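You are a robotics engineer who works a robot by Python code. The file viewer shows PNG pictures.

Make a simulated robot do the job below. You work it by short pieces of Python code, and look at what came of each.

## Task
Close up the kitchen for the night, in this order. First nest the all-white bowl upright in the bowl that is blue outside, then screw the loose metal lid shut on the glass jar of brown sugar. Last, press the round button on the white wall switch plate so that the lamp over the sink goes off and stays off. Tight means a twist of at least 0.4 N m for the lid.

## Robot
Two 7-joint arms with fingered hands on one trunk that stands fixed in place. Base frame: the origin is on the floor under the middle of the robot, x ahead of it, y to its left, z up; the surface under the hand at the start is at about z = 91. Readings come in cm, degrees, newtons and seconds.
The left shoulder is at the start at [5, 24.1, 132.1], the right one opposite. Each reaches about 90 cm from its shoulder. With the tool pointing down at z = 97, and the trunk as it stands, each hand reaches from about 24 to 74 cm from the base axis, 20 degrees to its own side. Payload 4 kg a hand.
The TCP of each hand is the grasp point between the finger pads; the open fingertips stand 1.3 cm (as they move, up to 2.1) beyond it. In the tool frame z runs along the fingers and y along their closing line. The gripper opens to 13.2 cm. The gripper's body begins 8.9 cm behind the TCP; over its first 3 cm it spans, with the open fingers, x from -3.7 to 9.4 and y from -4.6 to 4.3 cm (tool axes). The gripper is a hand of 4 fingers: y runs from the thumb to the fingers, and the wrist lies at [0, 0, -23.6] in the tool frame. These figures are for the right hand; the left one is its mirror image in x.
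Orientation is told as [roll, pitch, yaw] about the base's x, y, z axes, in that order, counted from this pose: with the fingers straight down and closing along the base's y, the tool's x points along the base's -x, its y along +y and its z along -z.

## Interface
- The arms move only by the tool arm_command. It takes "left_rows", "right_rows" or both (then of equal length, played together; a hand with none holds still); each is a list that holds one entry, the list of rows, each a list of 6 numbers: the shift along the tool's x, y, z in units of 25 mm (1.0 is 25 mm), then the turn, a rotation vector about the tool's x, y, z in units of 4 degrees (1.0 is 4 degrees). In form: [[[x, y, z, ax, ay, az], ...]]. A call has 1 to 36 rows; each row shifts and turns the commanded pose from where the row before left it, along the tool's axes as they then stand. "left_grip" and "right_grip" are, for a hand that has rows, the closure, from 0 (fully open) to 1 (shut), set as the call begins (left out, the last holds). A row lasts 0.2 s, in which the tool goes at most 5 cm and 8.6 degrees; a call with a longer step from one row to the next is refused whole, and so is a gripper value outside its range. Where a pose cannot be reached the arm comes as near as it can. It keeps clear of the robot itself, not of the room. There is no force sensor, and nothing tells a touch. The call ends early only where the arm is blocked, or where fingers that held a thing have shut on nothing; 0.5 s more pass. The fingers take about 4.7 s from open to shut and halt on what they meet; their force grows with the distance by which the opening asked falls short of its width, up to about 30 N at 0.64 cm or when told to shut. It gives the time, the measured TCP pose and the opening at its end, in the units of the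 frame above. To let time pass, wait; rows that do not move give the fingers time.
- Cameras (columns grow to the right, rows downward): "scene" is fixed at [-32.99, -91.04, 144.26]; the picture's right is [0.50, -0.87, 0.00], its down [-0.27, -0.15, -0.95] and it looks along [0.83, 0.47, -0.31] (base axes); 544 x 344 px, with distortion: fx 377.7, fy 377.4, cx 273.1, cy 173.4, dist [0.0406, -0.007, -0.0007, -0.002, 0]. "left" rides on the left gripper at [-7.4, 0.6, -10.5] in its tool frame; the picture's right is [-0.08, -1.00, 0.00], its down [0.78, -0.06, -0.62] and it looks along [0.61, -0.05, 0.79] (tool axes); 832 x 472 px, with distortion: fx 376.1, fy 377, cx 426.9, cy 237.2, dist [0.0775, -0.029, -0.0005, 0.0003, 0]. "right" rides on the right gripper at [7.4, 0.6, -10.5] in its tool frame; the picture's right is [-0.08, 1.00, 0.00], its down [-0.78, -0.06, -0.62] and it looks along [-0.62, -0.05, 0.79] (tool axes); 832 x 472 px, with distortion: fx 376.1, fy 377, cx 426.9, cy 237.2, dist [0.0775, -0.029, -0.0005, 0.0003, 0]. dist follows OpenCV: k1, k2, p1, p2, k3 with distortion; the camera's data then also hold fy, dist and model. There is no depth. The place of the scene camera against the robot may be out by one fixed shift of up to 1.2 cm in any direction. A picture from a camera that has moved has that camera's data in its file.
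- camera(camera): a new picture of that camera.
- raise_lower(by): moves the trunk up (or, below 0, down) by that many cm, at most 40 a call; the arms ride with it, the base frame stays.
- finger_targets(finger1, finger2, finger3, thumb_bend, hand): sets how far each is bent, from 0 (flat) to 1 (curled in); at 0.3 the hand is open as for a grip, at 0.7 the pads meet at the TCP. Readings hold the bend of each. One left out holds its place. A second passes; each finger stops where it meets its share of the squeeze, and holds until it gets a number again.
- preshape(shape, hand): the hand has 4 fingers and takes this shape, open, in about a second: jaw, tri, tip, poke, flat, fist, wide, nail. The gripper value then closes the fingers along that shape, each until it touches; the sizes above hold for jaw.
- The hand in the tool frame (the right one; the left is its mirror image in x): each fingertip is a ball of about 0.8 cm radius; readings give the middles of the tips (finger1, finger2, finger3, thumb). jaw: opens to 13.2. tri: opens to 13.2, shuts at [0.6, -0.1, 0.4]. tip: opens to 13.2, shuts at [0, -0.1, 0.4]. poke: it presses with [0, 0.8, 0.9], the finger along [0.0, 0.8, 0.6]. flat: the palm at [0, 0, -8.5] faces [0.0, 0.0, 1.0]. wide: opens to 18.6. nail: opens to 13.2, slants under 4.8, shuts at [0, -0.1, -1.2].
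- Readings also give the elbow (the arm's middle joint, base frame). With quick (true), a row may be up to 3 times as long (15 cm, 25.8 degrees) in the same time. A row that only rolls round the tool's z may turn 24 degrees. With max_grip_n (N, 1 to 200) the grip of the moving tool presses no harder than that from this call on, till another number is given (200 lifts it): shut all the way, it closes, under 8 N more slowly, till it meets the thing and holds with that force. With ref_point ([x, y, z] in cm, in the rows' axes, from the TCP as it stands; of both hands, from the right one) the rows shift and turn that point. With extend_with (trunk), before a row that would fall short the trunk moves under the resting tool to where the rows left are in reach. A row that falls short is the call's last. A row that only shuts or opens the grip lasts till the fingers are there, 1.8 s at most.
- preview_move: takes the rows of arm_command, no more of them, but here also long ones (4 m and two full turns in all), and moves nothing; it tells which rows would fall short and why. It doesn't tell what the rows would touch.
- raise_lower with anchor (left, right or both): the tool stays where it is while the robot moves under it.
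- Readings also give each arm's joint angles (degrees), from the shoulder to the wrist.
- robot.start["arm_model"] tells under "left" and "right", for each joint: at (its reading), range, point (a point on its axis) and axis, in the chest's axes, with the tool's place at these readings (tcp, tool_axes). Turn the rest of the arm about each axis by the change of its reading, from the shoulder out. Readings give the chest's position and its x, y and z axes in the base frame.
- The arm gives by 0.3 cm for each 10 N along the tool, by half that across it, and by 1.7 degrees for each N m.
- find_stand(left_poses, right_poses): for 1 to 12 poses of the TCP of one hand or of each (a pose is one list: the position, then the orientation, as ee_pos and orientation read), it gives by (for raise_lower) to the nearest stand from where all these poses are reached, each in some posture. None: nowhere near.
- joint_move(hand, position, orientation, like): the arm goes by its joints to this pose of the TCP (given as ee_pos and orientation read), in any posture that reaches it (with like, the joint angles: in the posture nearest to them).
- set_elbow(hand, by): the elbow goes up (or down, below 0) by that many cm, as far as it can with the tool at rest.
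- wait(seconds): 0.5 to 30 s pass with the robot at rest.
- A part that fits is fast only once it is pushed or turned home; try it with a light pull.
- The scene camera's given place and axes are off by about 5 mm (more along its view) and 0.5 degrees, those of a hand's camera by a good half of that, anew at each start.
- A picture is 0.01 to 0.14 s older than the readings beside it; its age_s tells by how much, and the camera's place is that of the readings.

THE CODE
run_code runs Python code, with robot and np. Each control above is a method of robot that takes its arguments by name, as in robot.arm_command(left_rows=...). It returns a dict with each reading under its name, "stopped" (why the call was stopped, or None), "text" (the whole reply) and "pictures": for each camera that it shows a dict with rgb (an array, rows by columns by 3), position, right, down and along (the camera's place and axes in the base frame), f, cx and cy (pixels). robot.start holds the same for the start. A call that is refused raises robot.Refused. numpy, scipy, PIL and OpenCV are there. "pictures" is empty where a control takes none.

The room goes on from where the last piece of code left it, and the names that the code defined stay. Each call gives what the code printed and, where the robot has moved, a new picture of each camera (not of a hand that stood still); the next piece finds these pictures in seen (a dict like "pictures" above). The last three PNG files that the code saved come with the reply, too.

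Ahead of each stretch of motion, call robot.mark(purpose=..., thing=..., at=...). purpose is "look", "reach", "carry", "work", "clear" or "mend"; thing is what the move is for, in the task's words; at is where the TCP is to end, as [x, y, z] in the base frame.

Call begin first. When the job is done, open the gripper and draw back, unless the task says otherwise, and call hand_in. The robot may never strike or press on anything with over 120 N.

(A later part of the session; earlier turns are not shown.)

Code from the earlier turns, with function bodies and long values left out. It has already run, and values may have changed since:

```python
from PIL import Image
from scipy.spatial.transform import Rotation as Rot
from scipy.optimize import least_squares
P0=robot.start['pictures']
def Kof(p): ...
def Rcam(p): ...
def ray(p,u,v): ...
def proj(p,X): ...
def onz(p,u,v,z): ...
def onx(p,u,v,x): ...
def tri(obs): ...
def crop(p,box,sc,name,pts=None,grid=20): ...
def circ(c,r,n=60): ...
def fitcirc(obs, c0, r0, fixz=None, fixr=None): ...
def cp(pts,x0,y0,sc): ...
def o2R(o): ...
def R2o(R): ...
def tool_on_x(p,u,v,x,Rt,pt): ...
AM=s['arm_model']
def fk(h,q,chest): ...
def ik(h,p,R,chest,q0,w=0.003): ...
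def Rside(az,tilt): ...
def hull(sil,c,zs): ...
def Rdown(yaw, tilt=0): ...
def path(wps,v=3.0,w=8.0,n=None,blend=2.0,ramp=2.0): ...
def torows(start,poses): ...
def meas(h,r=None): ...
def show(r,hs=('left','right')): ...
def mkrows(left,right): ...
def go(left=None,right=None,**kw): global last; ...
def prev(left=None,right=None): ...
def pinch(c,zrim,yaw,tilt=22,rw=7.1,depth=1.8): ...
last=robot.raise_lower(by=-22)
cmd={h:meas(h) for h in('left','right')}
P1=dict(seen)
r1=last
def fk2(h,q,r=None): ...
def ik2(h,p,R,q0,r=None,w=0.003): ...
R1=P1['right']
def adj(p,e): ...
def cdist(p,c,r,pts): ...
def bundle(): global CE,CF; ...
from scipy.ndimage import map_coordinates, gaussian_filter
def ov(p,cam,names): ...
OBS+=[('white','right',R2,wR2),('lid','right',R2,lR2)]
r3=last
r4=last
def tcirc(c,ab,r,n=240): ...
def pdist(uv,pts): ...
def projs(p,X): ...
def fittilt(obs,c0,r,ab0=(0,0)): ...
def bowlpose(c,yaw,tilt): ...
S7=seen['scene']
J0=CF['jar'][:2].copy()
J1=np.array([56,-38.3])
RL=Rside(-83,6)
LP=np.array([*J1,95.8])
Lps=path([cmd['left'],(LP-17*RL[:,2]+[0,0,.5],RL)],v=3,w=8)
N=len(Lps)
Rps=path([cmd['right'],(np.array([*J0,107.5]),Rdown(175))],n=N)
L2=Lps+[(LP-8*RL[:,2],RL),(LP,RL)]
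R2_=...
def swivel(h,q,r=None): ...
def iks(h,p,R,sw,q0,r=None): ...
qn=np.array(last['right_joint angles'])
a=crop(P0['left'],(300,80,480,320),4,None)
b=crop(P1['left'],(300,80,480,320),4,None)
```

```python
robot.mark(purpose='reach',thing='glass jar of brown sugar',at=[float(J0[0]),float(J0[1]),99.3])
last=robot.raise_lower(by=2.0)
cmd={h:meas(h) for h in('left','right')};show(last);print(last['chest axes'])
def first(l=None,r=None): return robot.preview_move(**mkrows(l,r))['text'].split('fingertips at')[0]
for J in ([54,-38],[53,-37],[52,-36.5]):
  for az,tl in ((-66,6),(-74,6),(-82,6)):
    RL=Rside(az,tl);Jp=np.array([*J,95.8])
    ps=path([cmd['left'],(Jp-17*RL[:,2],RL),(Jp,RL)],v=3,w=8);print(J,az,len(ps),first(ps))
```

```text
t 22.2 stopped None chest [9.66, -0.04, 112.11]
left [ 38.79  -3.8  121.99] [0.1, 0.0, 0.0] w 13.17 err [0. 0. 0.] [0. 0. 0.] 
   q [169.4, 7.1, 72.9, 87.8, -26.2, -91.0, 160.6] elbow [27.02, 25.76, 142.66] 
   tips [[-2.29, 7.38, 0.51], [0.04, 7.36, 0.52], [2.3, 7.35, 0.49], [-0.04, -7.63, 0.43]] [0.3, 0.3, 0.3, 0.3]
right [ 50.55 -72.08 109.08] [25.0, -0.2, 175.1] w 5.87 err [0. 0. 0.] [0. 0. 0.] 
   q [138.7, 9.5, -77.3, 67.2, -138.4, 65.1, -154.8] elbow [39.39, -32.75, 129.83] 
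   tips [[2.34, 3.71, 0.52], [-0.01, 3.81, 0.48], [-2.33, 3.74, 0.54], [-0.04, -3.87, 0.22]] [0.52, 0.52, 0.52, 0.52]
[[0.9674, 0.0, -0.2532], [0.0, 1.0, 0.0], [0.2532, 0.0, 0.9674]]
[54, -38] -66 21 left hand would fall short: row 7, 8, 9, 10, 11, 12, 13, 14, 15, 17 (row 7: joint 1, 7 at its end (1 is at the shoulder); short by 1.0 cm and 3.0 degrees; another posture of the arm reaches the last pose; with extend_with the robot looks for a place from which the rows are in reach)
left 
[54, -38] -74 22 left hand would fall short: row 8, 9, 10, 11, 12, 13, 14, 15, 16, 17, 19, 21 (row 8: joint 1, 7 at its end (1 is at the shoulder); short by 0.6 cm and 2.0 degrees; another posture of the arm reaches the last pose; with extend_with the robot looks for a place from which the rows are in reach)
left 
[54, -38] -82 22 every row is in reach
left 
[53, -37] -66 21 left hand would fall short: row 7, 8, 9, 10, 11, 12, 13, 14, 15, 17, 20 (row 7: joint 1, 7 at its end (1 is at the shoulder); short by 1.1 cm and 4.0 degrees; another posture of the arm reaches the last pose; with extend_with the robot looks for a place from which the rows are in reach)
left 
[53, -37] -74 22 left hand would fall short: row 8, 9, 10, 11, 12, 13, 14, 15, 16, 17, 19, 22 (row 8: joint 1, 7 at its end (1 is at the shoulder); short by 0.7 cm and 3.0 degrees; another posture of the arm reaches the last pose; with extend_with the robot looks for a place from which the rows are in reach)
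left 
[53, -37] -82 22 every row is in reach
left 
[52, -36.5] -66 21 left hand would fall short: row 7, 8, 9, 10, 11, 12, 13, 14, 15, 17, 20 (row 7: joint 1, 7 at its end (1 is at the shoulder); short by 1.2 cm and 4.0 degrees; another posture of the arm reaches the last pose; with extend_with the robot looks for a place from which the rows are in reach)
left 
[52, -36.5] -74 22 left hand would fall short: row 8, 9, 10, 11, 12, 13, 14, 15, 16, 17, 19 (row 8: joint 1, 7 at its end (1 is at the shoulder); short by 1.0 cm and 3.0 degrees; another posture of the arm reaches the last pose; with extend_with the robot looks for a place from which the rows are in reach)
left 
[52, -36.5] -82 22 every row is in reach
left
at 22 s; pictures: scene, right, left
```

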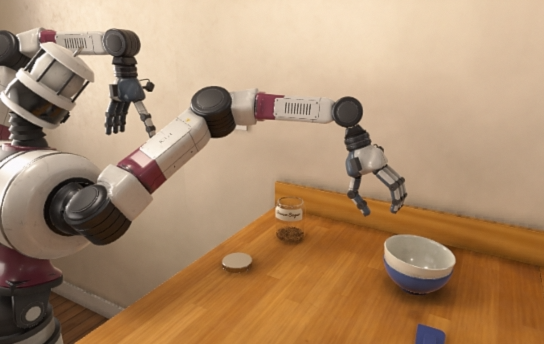

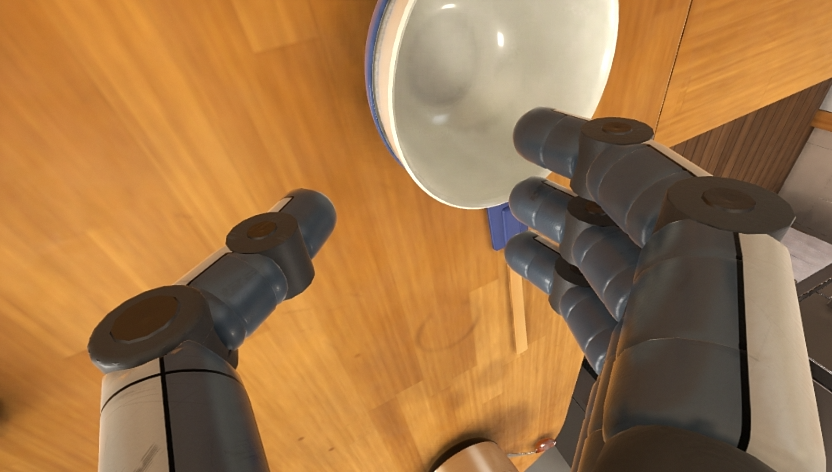

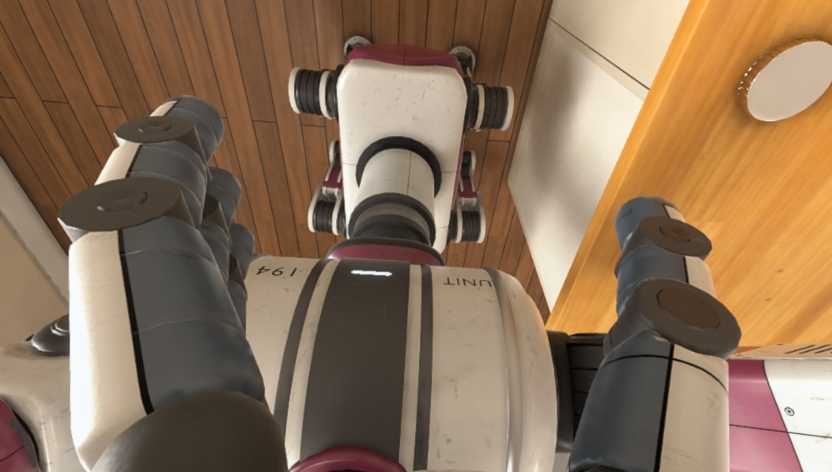

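```python
LID=CF['lid'][:2].copy();J1=np.array([54,-37.5])
for yaw in (175,140,100):
    wp=[cmd['right'],(np.array([*J0,107.5]),Rdown(160)),(np.array([*J1,106]),Rdown(160)),(np.array([43,-40,104]),Rdown(yaw)),(np.array([*LID,97]),Rdown(yaw)),(np.array([*LID,92.4]),Rdown(yaw))]
    ps=path(wp,v=3,w=8,blend=1);print(yaw,len(ps),robot.preview_move(**mkrows(None,ps))['text'])
    print([(i+1,np.round(p)) for i,(p,_) in enumerate(ps)][-10:])
def stand(th):
    t=np.radians(th);C=np.array([[np.cos(t),0,-np.sin(t)],[0,1,0],[np.sin(t),0,np.cos(t)]])
    return {'chest axes':C,'chest position':np.array([0,0,106.22-12.9-.38*th])+C.T@[3.16,0,26]}
qn=np.array(last['right_joint angles'])
for th in (14.67,10,5,0):
  st=stand(th);print(th,st['chest position'])
  for nm,p in(('jar1',[*J1,107]),('mid',[43,-40,104]),('lid up',[37,-40,97]),('lid',[37,-40,92.4])):
    q=qn.copy();o=[]
    for sw in (-45,-35,-25,-15):
        q,e,ok=iks('right',np.array(p),Rdown(160),sw,q,st);o.append(np.round(q[[0,1,3,4,6]]))
    print('  ',nm,*o)
  for J in ([54,-37.5],[52,-35.5]):
    q,e=ik2('left',[*J,95.8],Rside(-80,6),[90,-10,70,60,-15,0,0.],st);print('   left',J,np.round(q),round(e,2))
```

```text
175 23 right hand would fall short: row 17, 18, 19, 20 (row 17: the arm would meet the robot's body; short by 0.6 cm and 1.0 degrees; another posture of the arm reaches the last pose; with extend_with the robot looks for a place from which the rows are in reach)
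right fingertips at the last pose, as now bent (base frame): [[39.1, -43.9, 91.9], [36.8, -43.8, 91.9], [34.5, -43.5, 91.9], [37.4, -36.2, 92.1]]
[(14, array([ 52., -38., 106.])), (15, array([ 50., -39., 105.])), (16, array([ 47., -39., 105.])), (17, array([ 44., -40., 104.])), (18, array([ 42., -40., 102.])), (19, array([ 40., -40., 100.])), (20, array([ 38., -40.,  98.])), (21, array([ 37., -40.,  95.])), (22, array([ 37., -40.,  93.])), (23, array([ 37., -40.,  92.]))]
140 23 right hand would fall short: row 14 (row 14: the arm would meet the robot's body; short by 1.2 cm and 1.0 degrees; another posture of the arm reaches the last pose; with extend_with the robot looks for a place from which the rows are in reach)
right fingertips at the last pose, as now bent (base frame): [[36.5, -44.4, 91.9], [34.7, -43.0, 91.9], [33.0, -41.4, 91.9], [39.6, -37.1, 92.1]]
[(14, array([ 52., -38., 106.])), (15, array([ 50., -39., 105.])), (16, array([ 47., -39., 105.])), (17, array([ 44., -40., 104.])), (18, array([ 42., -40., 102.])), (19, array([ 40., -40., 100.])), (20, array([ 38., -40.,  98.])), (21, array([ 37., -40.,  95.])), (22, array([ 37., -40.,  93.])), (23, array([ 37., -40.,  92.]))]
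100 27 right hand would fall short: row 14 (row 14: the arm would meet the robot's body; short by 0.8 cm and 1.0 degrees; another posture of the arm reaches the last pose; with extend_with the robot looks for a place from which the rows are in reach)
right fingertips at the last pose, as now bent (base frame): [[33.8, -43.0, 92.0], [33.3, -40.7, 92.0], [33.0, -38.5, 92.0], [40.9, -39.4, 92.2]]
[(18, array([ 48., -39., 105.])), (19, array([ 46., -39., 105.])), (20, array([ 45., -40., 104.])), (21, array([ 43., -40., 104.])), (22, array([ 42., -40., 102.])), (23, array([ 40., -40., 100.])), (24, array([ 38., -40.,  98.])), (25, array([ 37., -40.,  95.])), (26, array([ 37., -40.,  93.])), (27, array([ 37., -40.,  92.]))]
14.67 [  9.64   0.   112.1 ]
   jar1 [ 157.  -21.   97. -138. -122.] [ 163.  -16.   97. -146. -116.] [ 167.  -10.   97. -155. -108.] [ 171.   -4.   97. -165. -100.]
   mid [ 162.  -24.  119. -136. -140.] [ 169.  -19.  119. -144. -132.] [ 175.  -13.  119. -153. -124.] [ 180.   -7.  119. -163. -113.]
   lid up [ 158.  -23.  134. -126. -156.] [ 165.  -18.  134. -133. -148.] [ 172.  -12.  134. -144. -138.] [ 178.   -5.  134. -156. -125.]
   lid [ 152.  -21.  136. -116. -162.] [ 160.  -15.  136. -124. -155.] [ 166.   -9.  136. -134. -146.] [ 172.   -2.  136. -149. -132.]
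   left [54, -37.5] [ 89.  -7.  85.  76. -15.   4.   1.] 0.0
   left [52, -35.5] [ 90.  -4.  84.  84. -15.   9.   2.] 0.0
10 [  7.63   0.   114.58]
   jar1 [ 149.  -20.   95. -136. -121.] [ 154.  -15.   95. -144. -115.] [ 158.   -9.   95. -154. -108.] [ 162.   -3.   95. -164. -100.]
   mid [ 153.  -23.  118. -133. -139.] [ 160.  -17.  118. -141. -132.] [ 166.  -11.  118. -150. -123.] [ 171.   -5.  118. -161. -113.]
   lid up [ 149.  -22.  132. -121. -155.] [ 157.  -16.  132. -129. -148.] [ 163.  -10.  132. -139. -139.] [ 168.   -3.  132. -153. -126.]
   lid [ 144.  -19.  134. -112. -162.] [ 150.  -13.  134. -119. -156.] [ 156.   -7.  134. -129. -147.] [ 162.    1.  134. -145. -133.]
   left [54, -37.5] [ 80.  -9.  88.  69. -17.  -1.  -2.] 0.0
   left [52, -35.5] [ 80.  -4.  87.  78. -18.   4.  -1.] 0.0
5 [  5.41   0.   117.05]
   jar1 [ 140.  -18.   92. -134. -120.] [ 145.  -13.   92. -143. -114.] [ 149.   -8.   92. -153. -107.] [ 152.   -2.   92. -163.  -99.]
   mid [ 145.  -21.  115. -130. -138.] [ 151.  -16.  115. -138. -131.] [ 156.  -10.  115. -148. -123.] [ 161.   -3.  116. -160. -112.]
   lid up [ 140.  -20.  129. -117. -155.] [ 147.  -14.  129. -125. -148.] [ 153.   -8.  129. -136. -139.] [ 158.   -1.  129. -150. -126.]
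   lid [ 134.  -18.  130. -108. -161.] [ 141.  -12.  130. -115. -156.] [ 146.   -5.  130. -126. -148.] [ 151.    2.  130. -141. -134.]
   left [54, -37.5] [ 71. -11.  91.  60. -16.  -8.  -8.] 0.0
   left [52, -35.5] [ 71.  -6.  89.  70. -18.  -3.  -6.] 0.0
0 [  3.16   0.   119.32]
   jar1 [ 131.  -17.   88. -133. -118.] [ 135.  -12.   88. -142. -112.] [ 139.   -7.   88. -152. -106.] [ 142.   -1.   88. -163.  -98.]
   mid [ 136.  -20.  112. -127. -137.] [ 142.  -14.  112. -136. -130.] [ 147.   -8.  112. -146. -122.] [ 151.   -1.  112. -159. -111.]
   lid up [ 131.  -19.  126. -114. -154.] [ 138.  -13.  126. -122. -148.] [ 143.   -6.  126. -133. -139.] [ 148.    1.  126. -148. -126.]
   lid [ 125.  -17.  125. -106. -159.] [ 131.  -10.  125. -113. -155.] [ 137.   -4.  125. -123. -147.] [ 141.    4.  125. -139. -133.]
   left [54, -37.5] [ 64. -15.  93.  49. -12. -15. -15.] 0.0
   left [52, -35.5] [ 63.  -8.  92.  61. -16. -10. -12.] 0.0
at 22 s; pictures: scene
```

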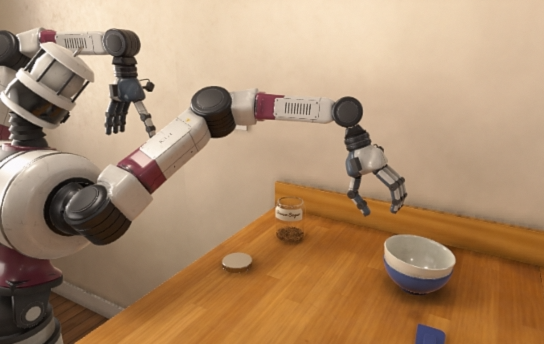

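```python
last=robot.raise_lower(by=2.7)
cmd={h:meas(h) for h in('left','right')};show(last);print(last['chest axes'])
for J in ([54,-38],[54,-36.5]):
  for az,tl in ((-72,6),(-78,6),(-84,6)):
    RL=Rside(az,tl);Jp=np.array([*J,95.8])
    ps=path([cmd['left'],(Jp-17*RL[:,2],RL),(Jp,RL)],v=3,w=8);print(J,az,len(ps),first(ps))
for yaw in (175,140):
    wp=[cmd['right'],(np.array([*J0,107.5]),Rdown(165)),(np.array([*J1,106]),Rdown(165)),(np.array([43,-40,104]),Rdown(yaw)),(np.array([*LID,97]),Rdown(yaw)),(np.array([*LID,92.4]),Rdown(yaw))]
    ps=path(wp,v=3,w=8,blend=1);print(yaw,len(ps),first(None,ps))
```

```text
t 23.2 stopped None chest [7.8, -0.07, 114.8]
left [ 38.82  -3.8  124.89] [-0.3, 0.1, -0.1] w 13.17 err [0. 0. 0.] [0. 0. 0.] 
   q [169.5, 4.2, 64.2, 85.1, -20.4, -89.0, 152.6] elbow [23.26, 23.87, 145.95] 
   tips [[-2.29, 7.38, 0.51], [0.04, 7.36, 0.52], [2.3, 7.35, 0.49], [-0.04, -7.63, 0.43]] [0.3, 0.3, 0.3, 0.3]
right [ 50.55 -72.06 111.82] [25.1, -0.4, 175.2] w 5.87 err [0. 0. 0.] [0. 0. 0.] 
   q [131.8, 10.4, -78.9, 62.7, -136.3, 67.8, -153.0] elbow [38.4, -32.96, 131.31] 
   tips [[2.34, 3.71, 0.52], [-0.01, 3.81, 0.48], [-2.33, 3.74, 0.54], [-0.04, -3.87, 0.22]] [0.52, 0.52, 0.52, 0.52]
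[[0.983, 0.0, -0.1834], [0.0, 1.0, -0.0002], [0.1834, 0.0002, 0.983]]
[54, -38] -72 21 left hand would fall short: row 8, 9, 10, 11, 12, 13, 14, 15, 17, 19 (row 8: joint 1, 7 at its end (1 is at the shoulder); short by 1.4 cm and 5.0 degrees; another posture of the arm reaches the last pose; with extend_with the robot looks for a place from which the rows are in reach)
left 
[54, -38] -78 22 every row is in reach
left 
[54, -38] -84 22 every row is in reach
left 
[54, -36.5] -72 21 left hand would fall short: row 8, 9, 10, 11, 12, 13, 14, 15, 17, 19 (row 8: joint 1, 7 at its end (1 is at the shoulder); short by 1.4 cm and 5.0 degrees; another posture of the arm reaches the last pose; with extend_with the robot looks for a place from which the rows are in reach)
left 
[54, -36.5] -78 22 every row is in reach
left 
[54, -36.5] -84 22 every row is in reach
left 
175 23 every row is in reach
right 
140 23 every row is in reach
right
at 23 s; pictures: scene, right, left
```

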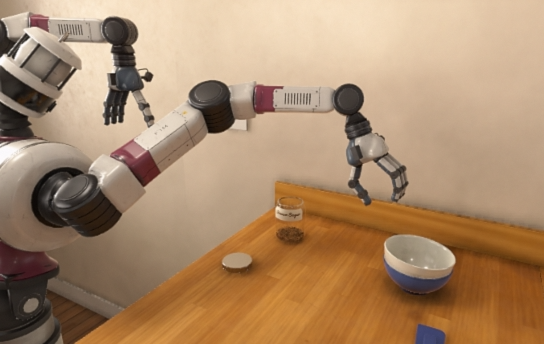

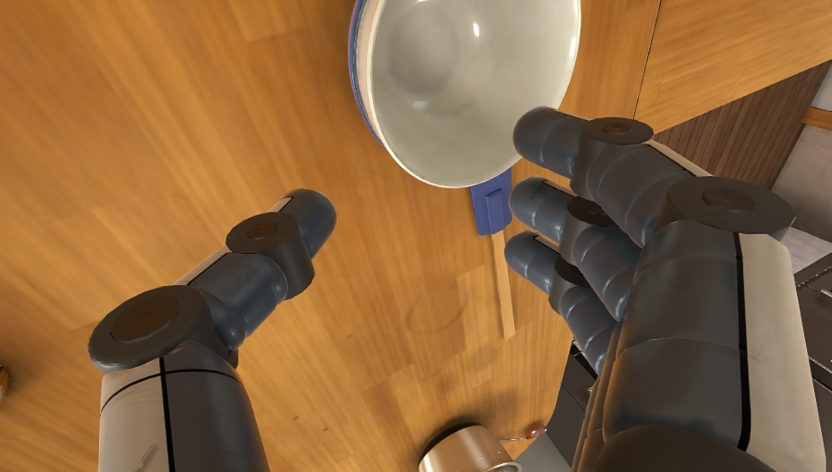

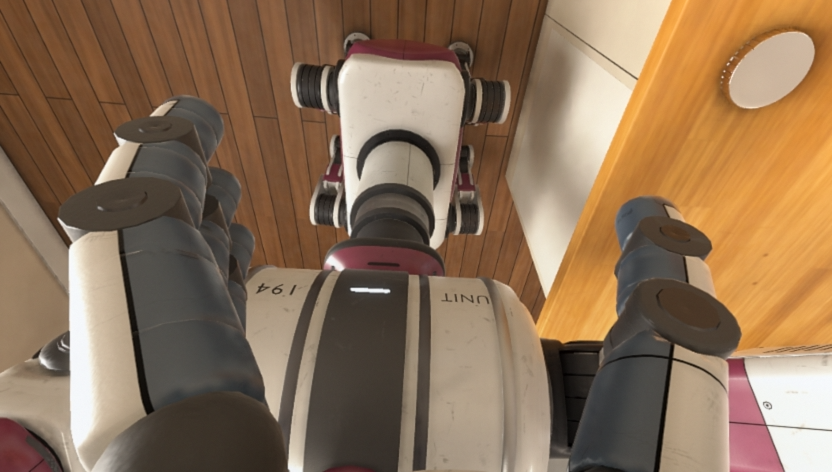

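```python
J1=np.array([54,-37.3]);RL=Rside(-82,6);LP=np.array([*J1,95.8])
Lps=path([cmd['left'],(LP-17*RL[:,2],RL)],v=3,w=8);N=len(Lps)
Rps=path([cmd['right'],(np.array([*J0,107.0]),Rdown(175))],n=N)
pv=first(Lps,Rps);print(N,pv)
robot.mark(purpose='reach',thing='glass jar of brown sugar',at=[float(J0[0]),float(J0[1]),99.3])
if 'every row is in reach' in pv: r=go(Lps,Rps,right_grip=0.08,left_grip=0.0)
```

```text
16 every row is in reach
left 
t 27.5 stopped None chest [7.79, -0.09, 114.81]
left [ 51.6  -20.67  97.4 ] [1.4, -83.8, -83.3] w 13.18 err [-0.05 -0.11 -0.18] [ 0.22 -0.12  0.09] 
   q [82.7, 20.8, 86.9, 101.8, -152.6, -0.7, 134.1] elbow [41.05, 33.37, 104.25] 
   tips [[-2.29, 7.38, 0.51], [0.04, 7.36, 0.52], [2.3, 7.35, 0.49], [-0.04, -7.63, 0.43]] [0.3, 0.3, 0.3, 0.3]
right [ 58.1  -44.56 107.09] [0.3, 0.1, 175.0] w 12.32 err [0.15 0.02 0.09] [-0.31 -0.07 -0.  ] 
   q [135.4, -12.3, -64.7, 78.8, -126.9, 82.4, -141.3] elbow [38.42, -19.45, 132.9] 
   tips [[2.4, 6.92, 0.58], [-0.07, 6.8, 0.59], [-2.27, 6.88, 0.67], [0.0, -7.14, 0.4]] [0.33, 0.33, 0.33, 0.33]
at 27 s; pictures: scene, right, left
```

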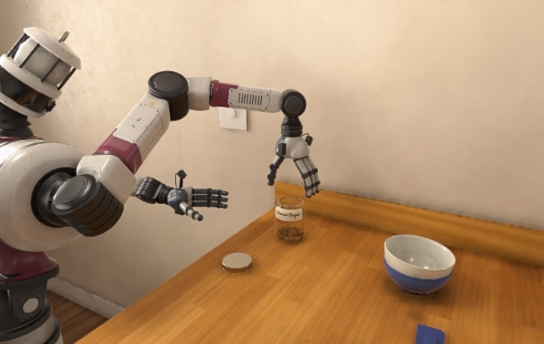

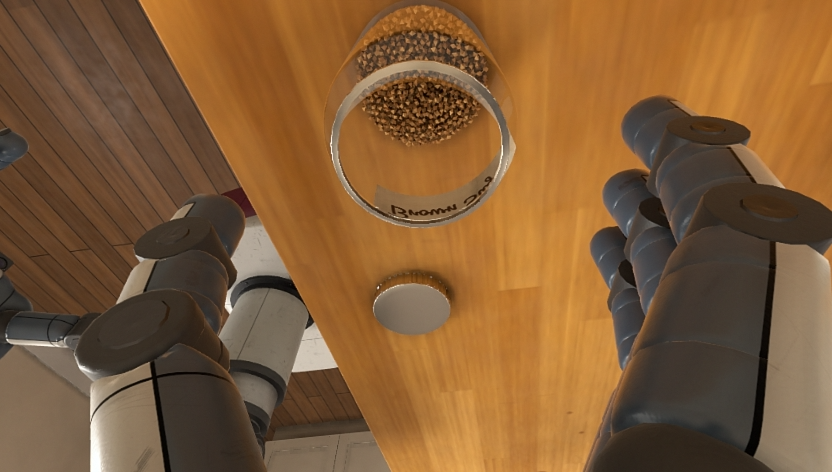

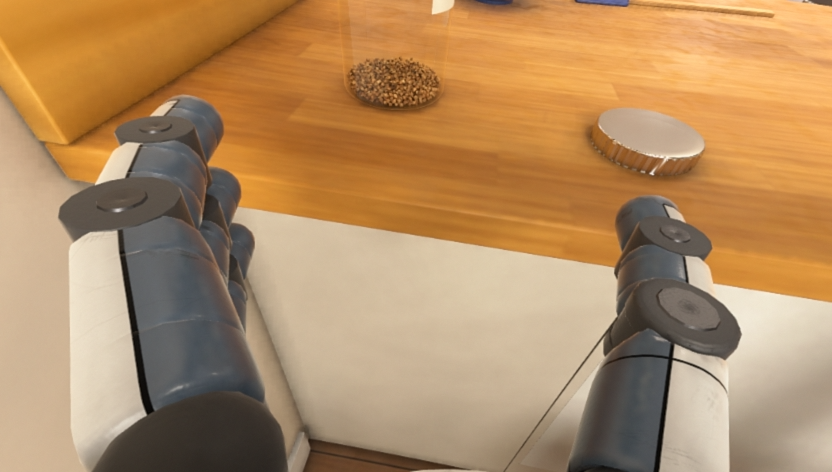

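```python
R8=seen['right'];L8=seen['left'];S8=seen['scene']
crop(R8,(310,0,530,350),4,'a.png',ov(R8,'right',['jar','lid']))
crop(L8,(570,90,730,195),8,'b.png',ov(L8,'left',['lid']))
crop(R8,(360,255,470,345),9,'c.png')
```

```text
at 27 s; pictures: a.png, b.png, c.png
```

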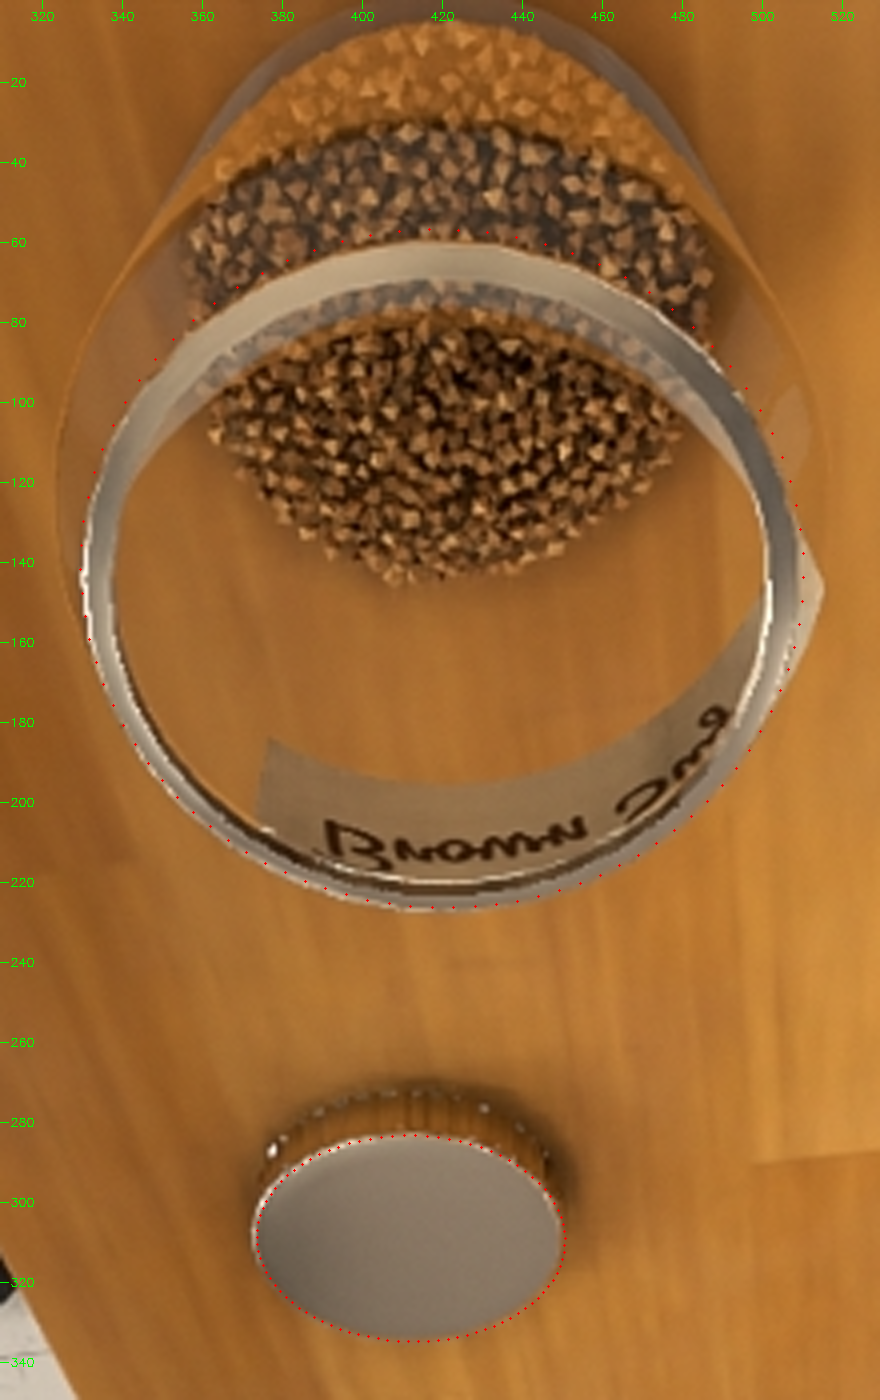

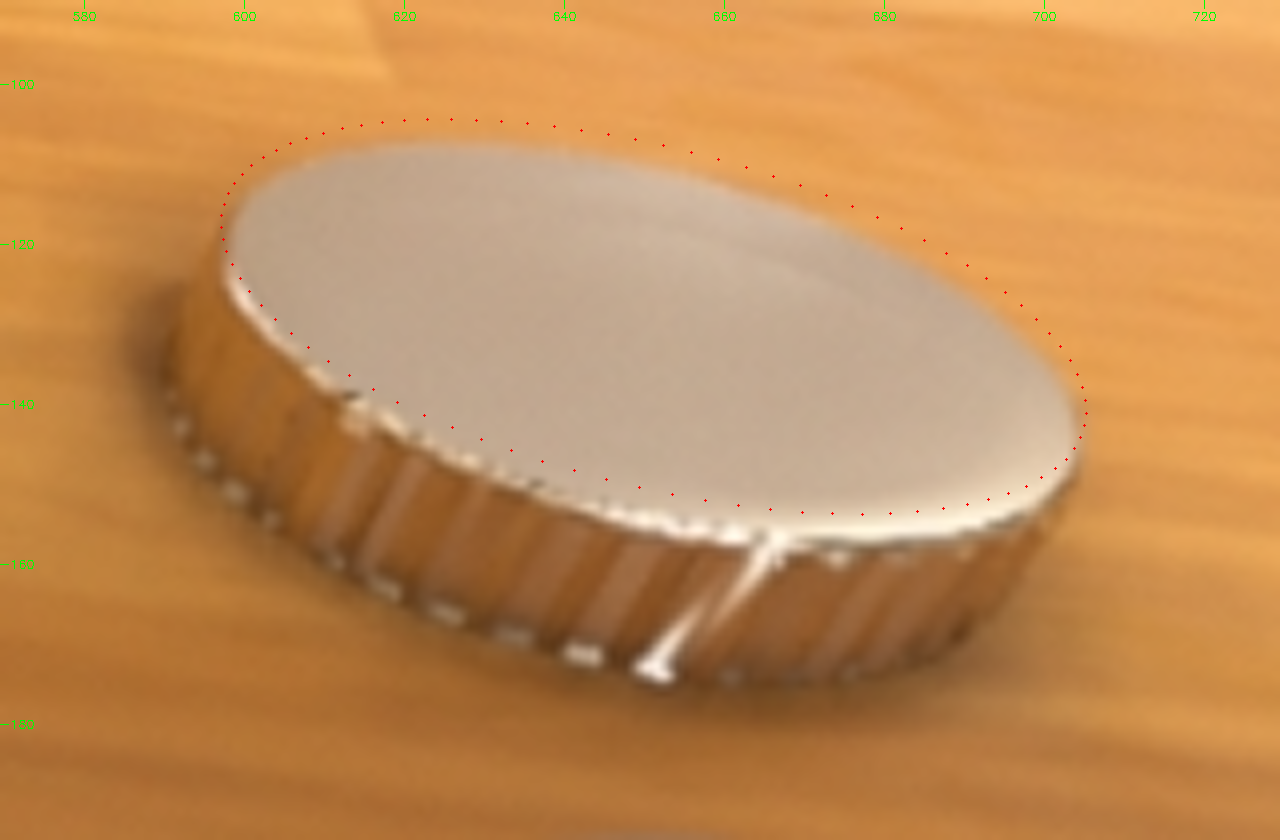

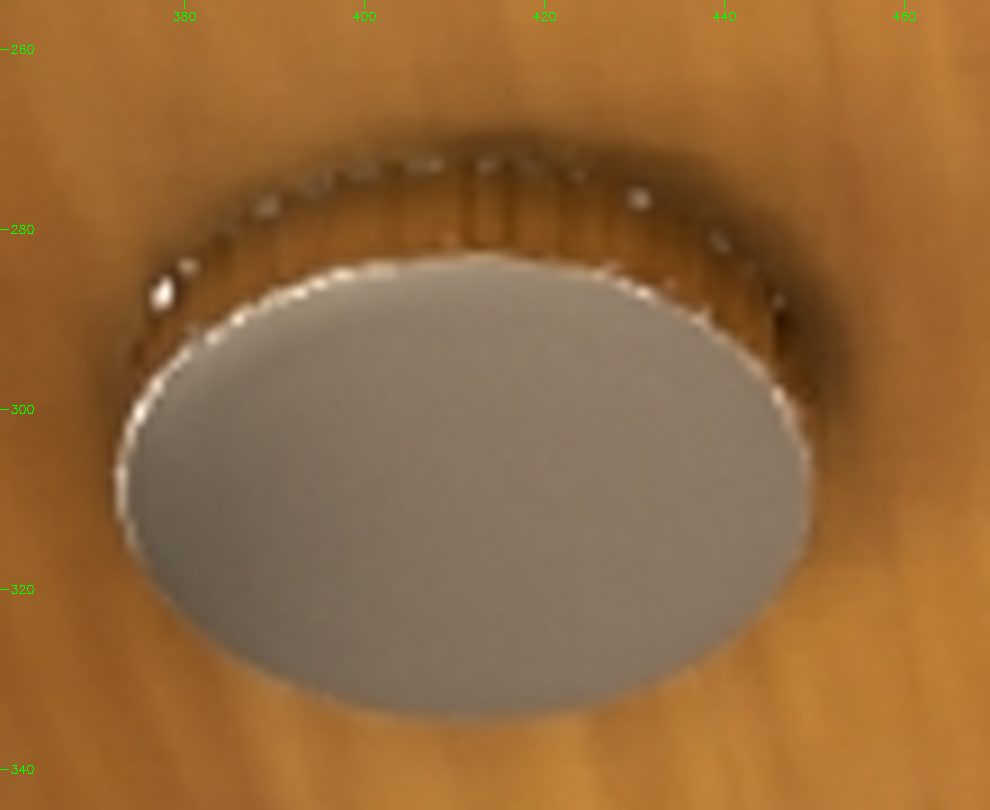

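```python
jR8=cp([(80,580),(90,490),(130,402),(200,325),(300,265),(430,240),(560,259),(660,310),(740,395),(790,500),(798,600),(775,700),(710,800),(600,875),(440,912),(310,887),(190,812),(110,700)],310,0,4)
lR8=cp([(116,490),(140,400),(230,313),(350,266),(480,253),(620,275),(730,332),(800,420),(813,490),(780,585),(680,670),(560,712),(460,719),(320,695),(200,630),(135,555)],360,255,9)
lL8=cp([(223,255),(250,192),(330,152),(450,140),(600,155),(760,193),(900,248),(1020,325),(1082,430),(1040,503),(930,541),(780,547),(620,523),(450,465),(320,388),(245,312)],570,90,8)
OBS+=[('jar','right',R8,jR8),('lid','right',R8,lR8),('lid','left',L8,lL8)]
bundle()
lbL=cp([(178,430),(232,498),(330,568),(445,622),(582,665),(730,686),(850,682),(960,642)],570,90,8)
lbR=cp([(160,290),(265,203),(365,167),(485,158),(580,170),(640,192),(722,237)],360,255,9)
for rr in (3.8,3.9):
  print('lid bottom',[least_squares(lambda z:cdist(adj(p,CE[c]),[*CF['lid'][:2],z[0]],rr,pts),[91.]).x for c,p,pts in(('left',L8,lbL),('right',R8,lbR))])
def ortho(p,cam,z,xs,ys):
    X,Y=np.meshgrid(xs,ys);uv=proj(adj(p,CE[cam]),np.c_[X.ravel(),Y.ravel(),np.full(X.size,z)])
    g=map_coordinates(np.log(p['rgb'][...,1].astype(float)+1),[uv[:,1],uv[:,0]],order=1).reshape(X.shape)
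    return gaussian_filter(g,1)-gaussian_filter(g,8)
xs=np.arange(42,52,.1);ys=np.arange(-48,-36,.1)
for a,b in (((R8,'right'),(L8,'left')),((R1,'right'),(L8,'left')),((R1,'right'),(R8,'right'))):
    zs=np.arange(90,92,.05);sc=[np.corrcoef(ortho(*a,z,xs,ys).ravel(),ortho(*b,z,xs,ys).ravel())[0,1] for z in zs];print('counter z',zs[np.argmax(sc)],max(sc))
```

```text
rms 0.5545347676262979 {'scene': array([-0.03,  0.16,  0.21,  0.14, -0.01, -0.08]), 'right': array([ 0.3 , -0.04,  0.29,  0.49, -0.  ,  0.11]), 'left': array([-0.05, -0.11, -0.19,  0.18,  0.08, -0.34])}
white [ 32.23 -60.57  99.31   7.57] +- [0.05 0.04 0.1  0.03]
blue [ 49.9  -81.47  98.08   7.44] +- [0.11 0.12 0.13 0.03]
jar [ 57.92 -44.57 102.29   3.85] +- [0.03 0.03 0.1  0.01]
lid [ 37.02 -39.98  92.54   3.8 ] +- [0.03 0.03 0.1  0.01]
lid bottom [array([91.09]), array([91.1])]
lid bottom [array([91.16]), array([91.23])]
counter z 91.14999999999993 0.1845381115098768
counter z 91.14999999999993 0.8943142147217716
counter z 91.19999999999993 0.1706235132068424
at 27 s; pictures: none, as the robot has not moved
```

```python
J0=CF['jar'][:2].copy();LID=CF['lid'][:2].copy()
r=go(right=path([cmd['right'],(np.array([J0[0]-.08,J0[1],99.2]),Rdown(175))],v=1.8),right_grip=0.12)
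r=go(right=[cmd['right']],right_grip=1.0,max_grip_n=20)
```

```text
t 29.2 stopped None chest [7.8, -0.09, 114.8]
right [ 57.95 -44.67  99.3 ] [0.3, 0.0, 175.1] w 11.5 err [ 0.11 -0.1   0.1 ] [-0.3   0.03  0.1 ] 
   q [130.3, -12.5, -60.8, 84.2, -122.6, 73.6, -144.4] elbow [39.86, -19.13, 130.15] 
   tips [[2.31, 6.61, 0.58], [0.02, 6.54, 0.54], [-2.33, 6.62, 0.49], [0.0, -6.67, 0.42]] [0.35, 0.35, 0.35, 0.35]
t 31.7 stopped None chest [7.8, -0.09, 114.8]
right [ 57.96 -44.64  99.32] [0.4, 0.1, 175.0] w 7.44 err [ 0.12 -0.07  0.12] [-0.41 -0.06 -0.  ] 
   q [130.4, -12.5, -60.9, 84.3, -122.6, 73.5, -144.4] elbow [39.86, -19.13, 130.15] 
   tips [[2.31, 4.1, 0.51], [-0.04, 4.81, 0.56], [-2.31, 4.18, 0.53], [0.02, -5.03, 0.31]] [0.5, 0.46, 0.49, 0.46]
at 32 s; pictures: scene, right
```

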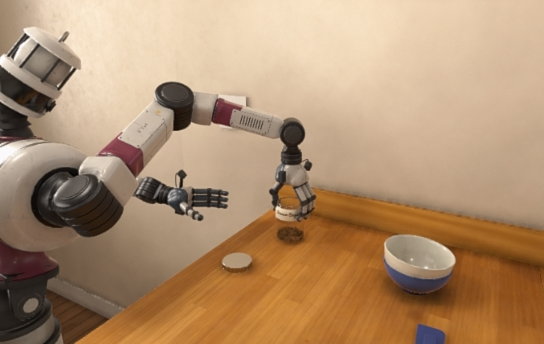

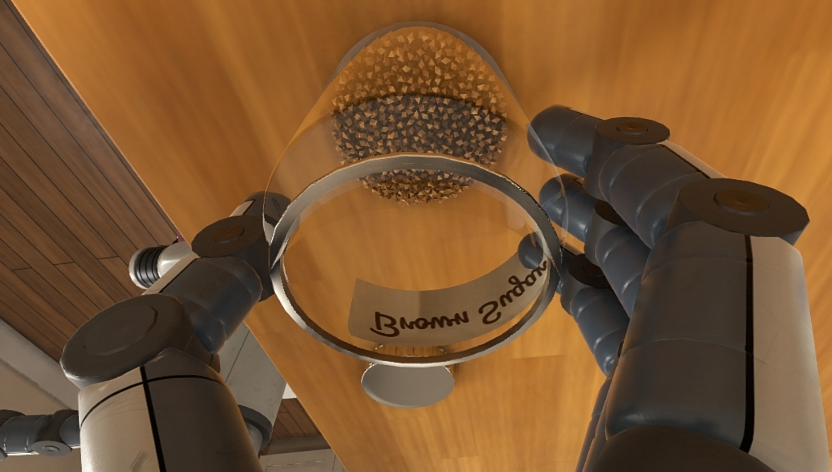

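```python
R9=seen['right'];r9=last
p_,R_=cmd['right'];d=np.r_[J1-J0,0]
robot.mark(purpose='carry',thing='glass jar of brown sugar',at=[float(x) for x in p_+d])
ps=path([cmd['right'],(p_+.08*d+[0,0,1.8],R_),(p_+.92*d+[0,0,1.8],R_),(p_+d,R_)],v=1.2,blend=.7,ramp=3)
pv=first(None,ps);print(len(ps),pv)
if 'every row is in reach' in pv: r=go(right=ps)
```

```text
12 every row is in reach
right 
t 34.8 stopped None chest [7.81, -0.09, 114.81]
right [ 53.98 -37.45  99.28] [-0.2, 0.1, 174.6] w 7.43 err [ 0.06 -0.15  0.08] [ 0.19 -0.12 -0.4 ] 
   q [146.6, -16.3, -41.6, 100.5, -134.6, 59.7, -136.4] elbow [34.84, -16.24, 137.13] 
   tips [[2.31, 4.1, 0.51], [-0.01, 4.71, 0.53], [-2.31, 4.18, 0.53], [0.02, -5.03, 0.31]] [0.5, 0.46, 0.49, 0.46]
at 35 s; pictures: scene, right
```

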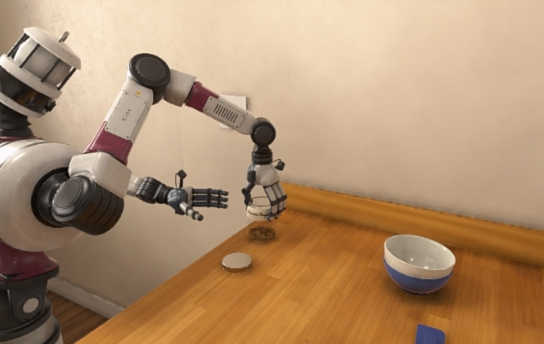

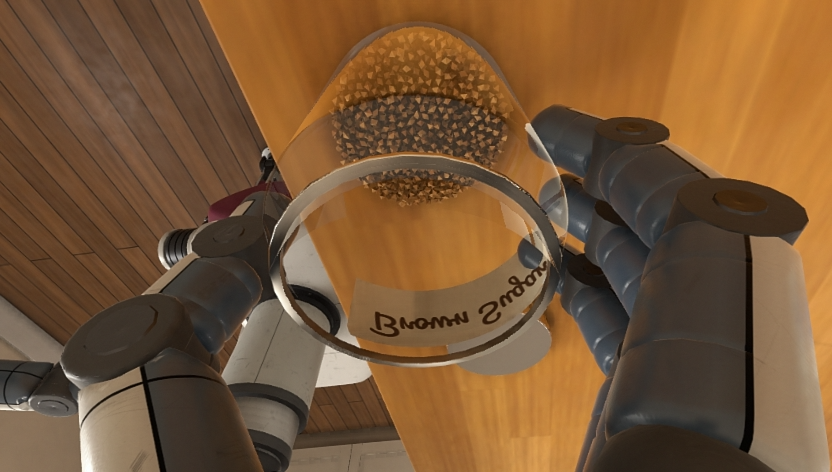

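```python
p_,R_=cmd['right']
robot.mark(purpose='clear',thing='glass jar of brown sugar',at=[float(x) for x in p_])
r=go(right=[cmd['right']],right_grip=0.12,max_grip_n=200)
J1=np.array([53.99,-37.29]);LP=np.array([*J1,95.9])-0.3*RL[:,2]+0.12*RL[:,1]
Rps=path([cmd['right'],(p_+[-1,-.1,4.5],R_),(np.array([44,-38.8,103]),Rdown(175)),(np.array([*LID,98.5]),Rdown(175)),(np.array([*LID,94.8]),Rdown(175))],v=2.2,blend=1.2)
N=len(Rps);k=5
Lps=[cmd['left']]*k+path([cmd['left'],(LP,RL)],n=N-k+2,ramp=3)
print(N,robot.preview_move(**mkrows(Lps,Rps))['text'])
```

```text
t 36.4 stopped None chest [7.79, -0.09, 114.8]
right [ 54.06 -37.42  99.17] [-0.3, 0.1, 174.6] w 11.58 err [ 0.14 -0.12 -0.03] [ 0.29 -0.13 -0.4 ] 
   q [146.5, -16.2, -41.6, 100.4, -134.5, 59.7, -136.5] elbow [34.93, -16.72, 136.78] 
   tips [[2.29, 6.54, 0.45], [-0.01, 6.62, 0.56], [-2.35, 6.57, 0.47], [-0.05, -6.79, 0.45]] [0.35, 0.35, 0.35, 0.35]
14 every row is in reach
left fingertips at the last pose, as now bent (base frame): [[61.5, -36.6, 98.0], [61.5, -36.4, 95.7], [61.5, -36.1, 93.5], [46.6, -38.4, 95.7]]
right fingertips at the last pose, as now bent (base frame): [[38.9, -46.7, 94.3], [36.6, -46.5, 94.3], [34.3, -46.3, 94.3], [37.8, -33.2, 94.4]]
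at 36 s; pictures: scene, right
```

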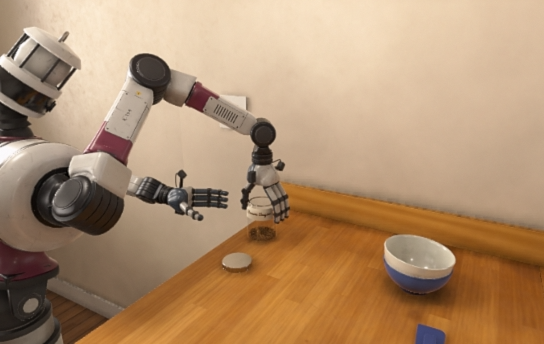

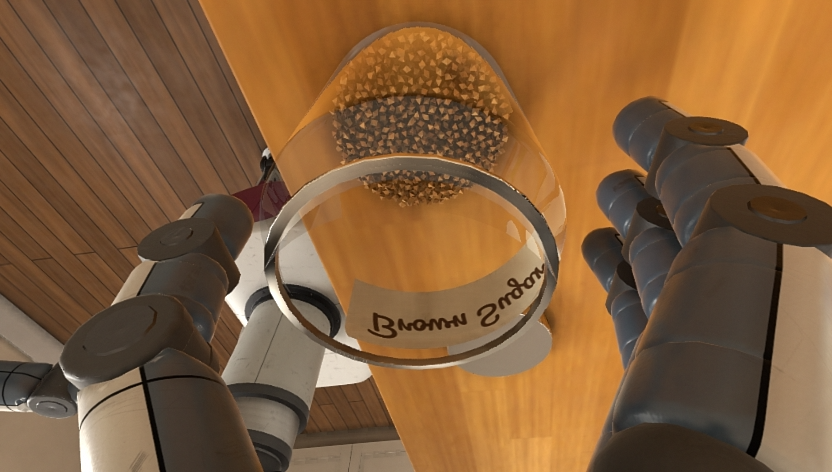

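```python
R10=seen['right']
robot.mark(purpose='reach',thing='loose metal lid',at=[float(LID[0]),float(LID[1]),92.5])
r=go(Lps,Rps,right_grip=0.14,left_grip=0.06)
```

```text
t 40.1 stopped None chest [7.77, -0.09, 114.82]
left [ 54.1  -37.07  95.67] [0.7, -83.7, -82.5] w 12.27 err [ 0.03 -0.09 -0.26] [ 0.31 -0.03  0.2 ] 
   q [85.0, -8.6, 81.6, 67.8, -134.4, 5.9, 121.7] elbow [42.29, 16.02, 105.15] 
   tips [[-2.31, 6.96, 0.53], [-0.03, 6.95, 0.52], [2.3, 7.0, 0.52], [0.03, -7.09, 0.35]] [0.32, 0.32, 0.32, 0.33]
right [ 37.27 -39.75  94.92] [-0.3, 0.1, 174.6] w 11.47 err [0.25 0.23 0.12] [ 0.29 -0.13 -0.4 ] 
   q [160.8, -7.3, -39.3, 133.2, -135.6, 35.3, -156.4] elbow [28.67, -21.93, 143.11] 
   tips [[2.24, 6.48, 0.57], [0.04, 6.49, 0.6], [-2.33, 6.54, 0.52], [-0.01, -6.55, 0.36]] [0.36, 0.35, 0.36, 0.35]
at 40 s; pictures: scene, right, left
```

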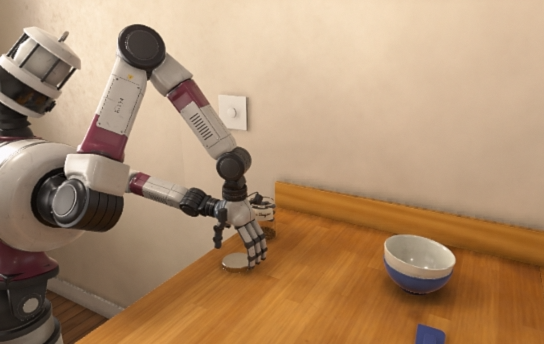

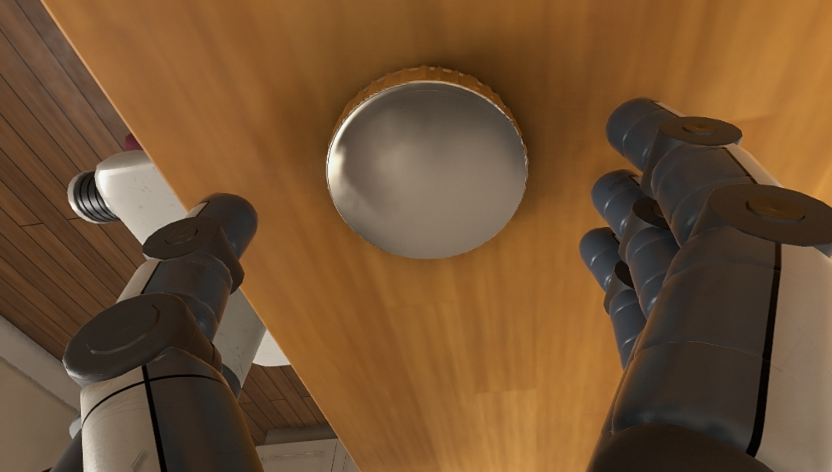

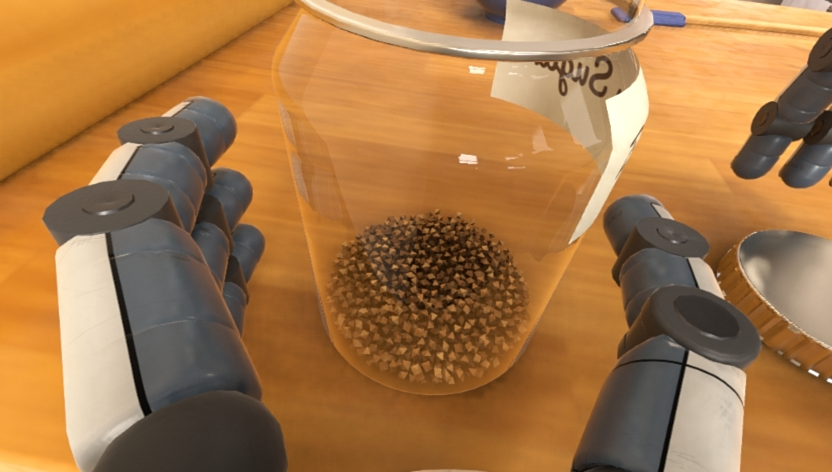

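```python
R11=seen['right'];L11=seen['left']
AL=adj(L11,CE['left']);AR=adj(R11,CE['right'])
crop(R11,(300,50,560,280),4,'a.png',np.r_[ov(R11,'right',['lid']),proj(AR,circ([*LID,91.15],3.9,90))])
p_,R_=meas('right');pl_,Rl_=meas('left')
crop(L11,(0,0,832,472),2,'b.png',np.r_[ov(L11,'left',['lid']),proj(AL,circ([*J1,102.29],3.85,90)),proj(AL,circ([*J1,91.3],4.3,90)),proj(AL,p_+np.array(last['right_fingertips'])@R_.T),proj(AL,pl_+np.array(last['left_fingertips'])@Rl_.T)],grid=50)
```

```text
at 40 s; pictures: a.png, b.png
```

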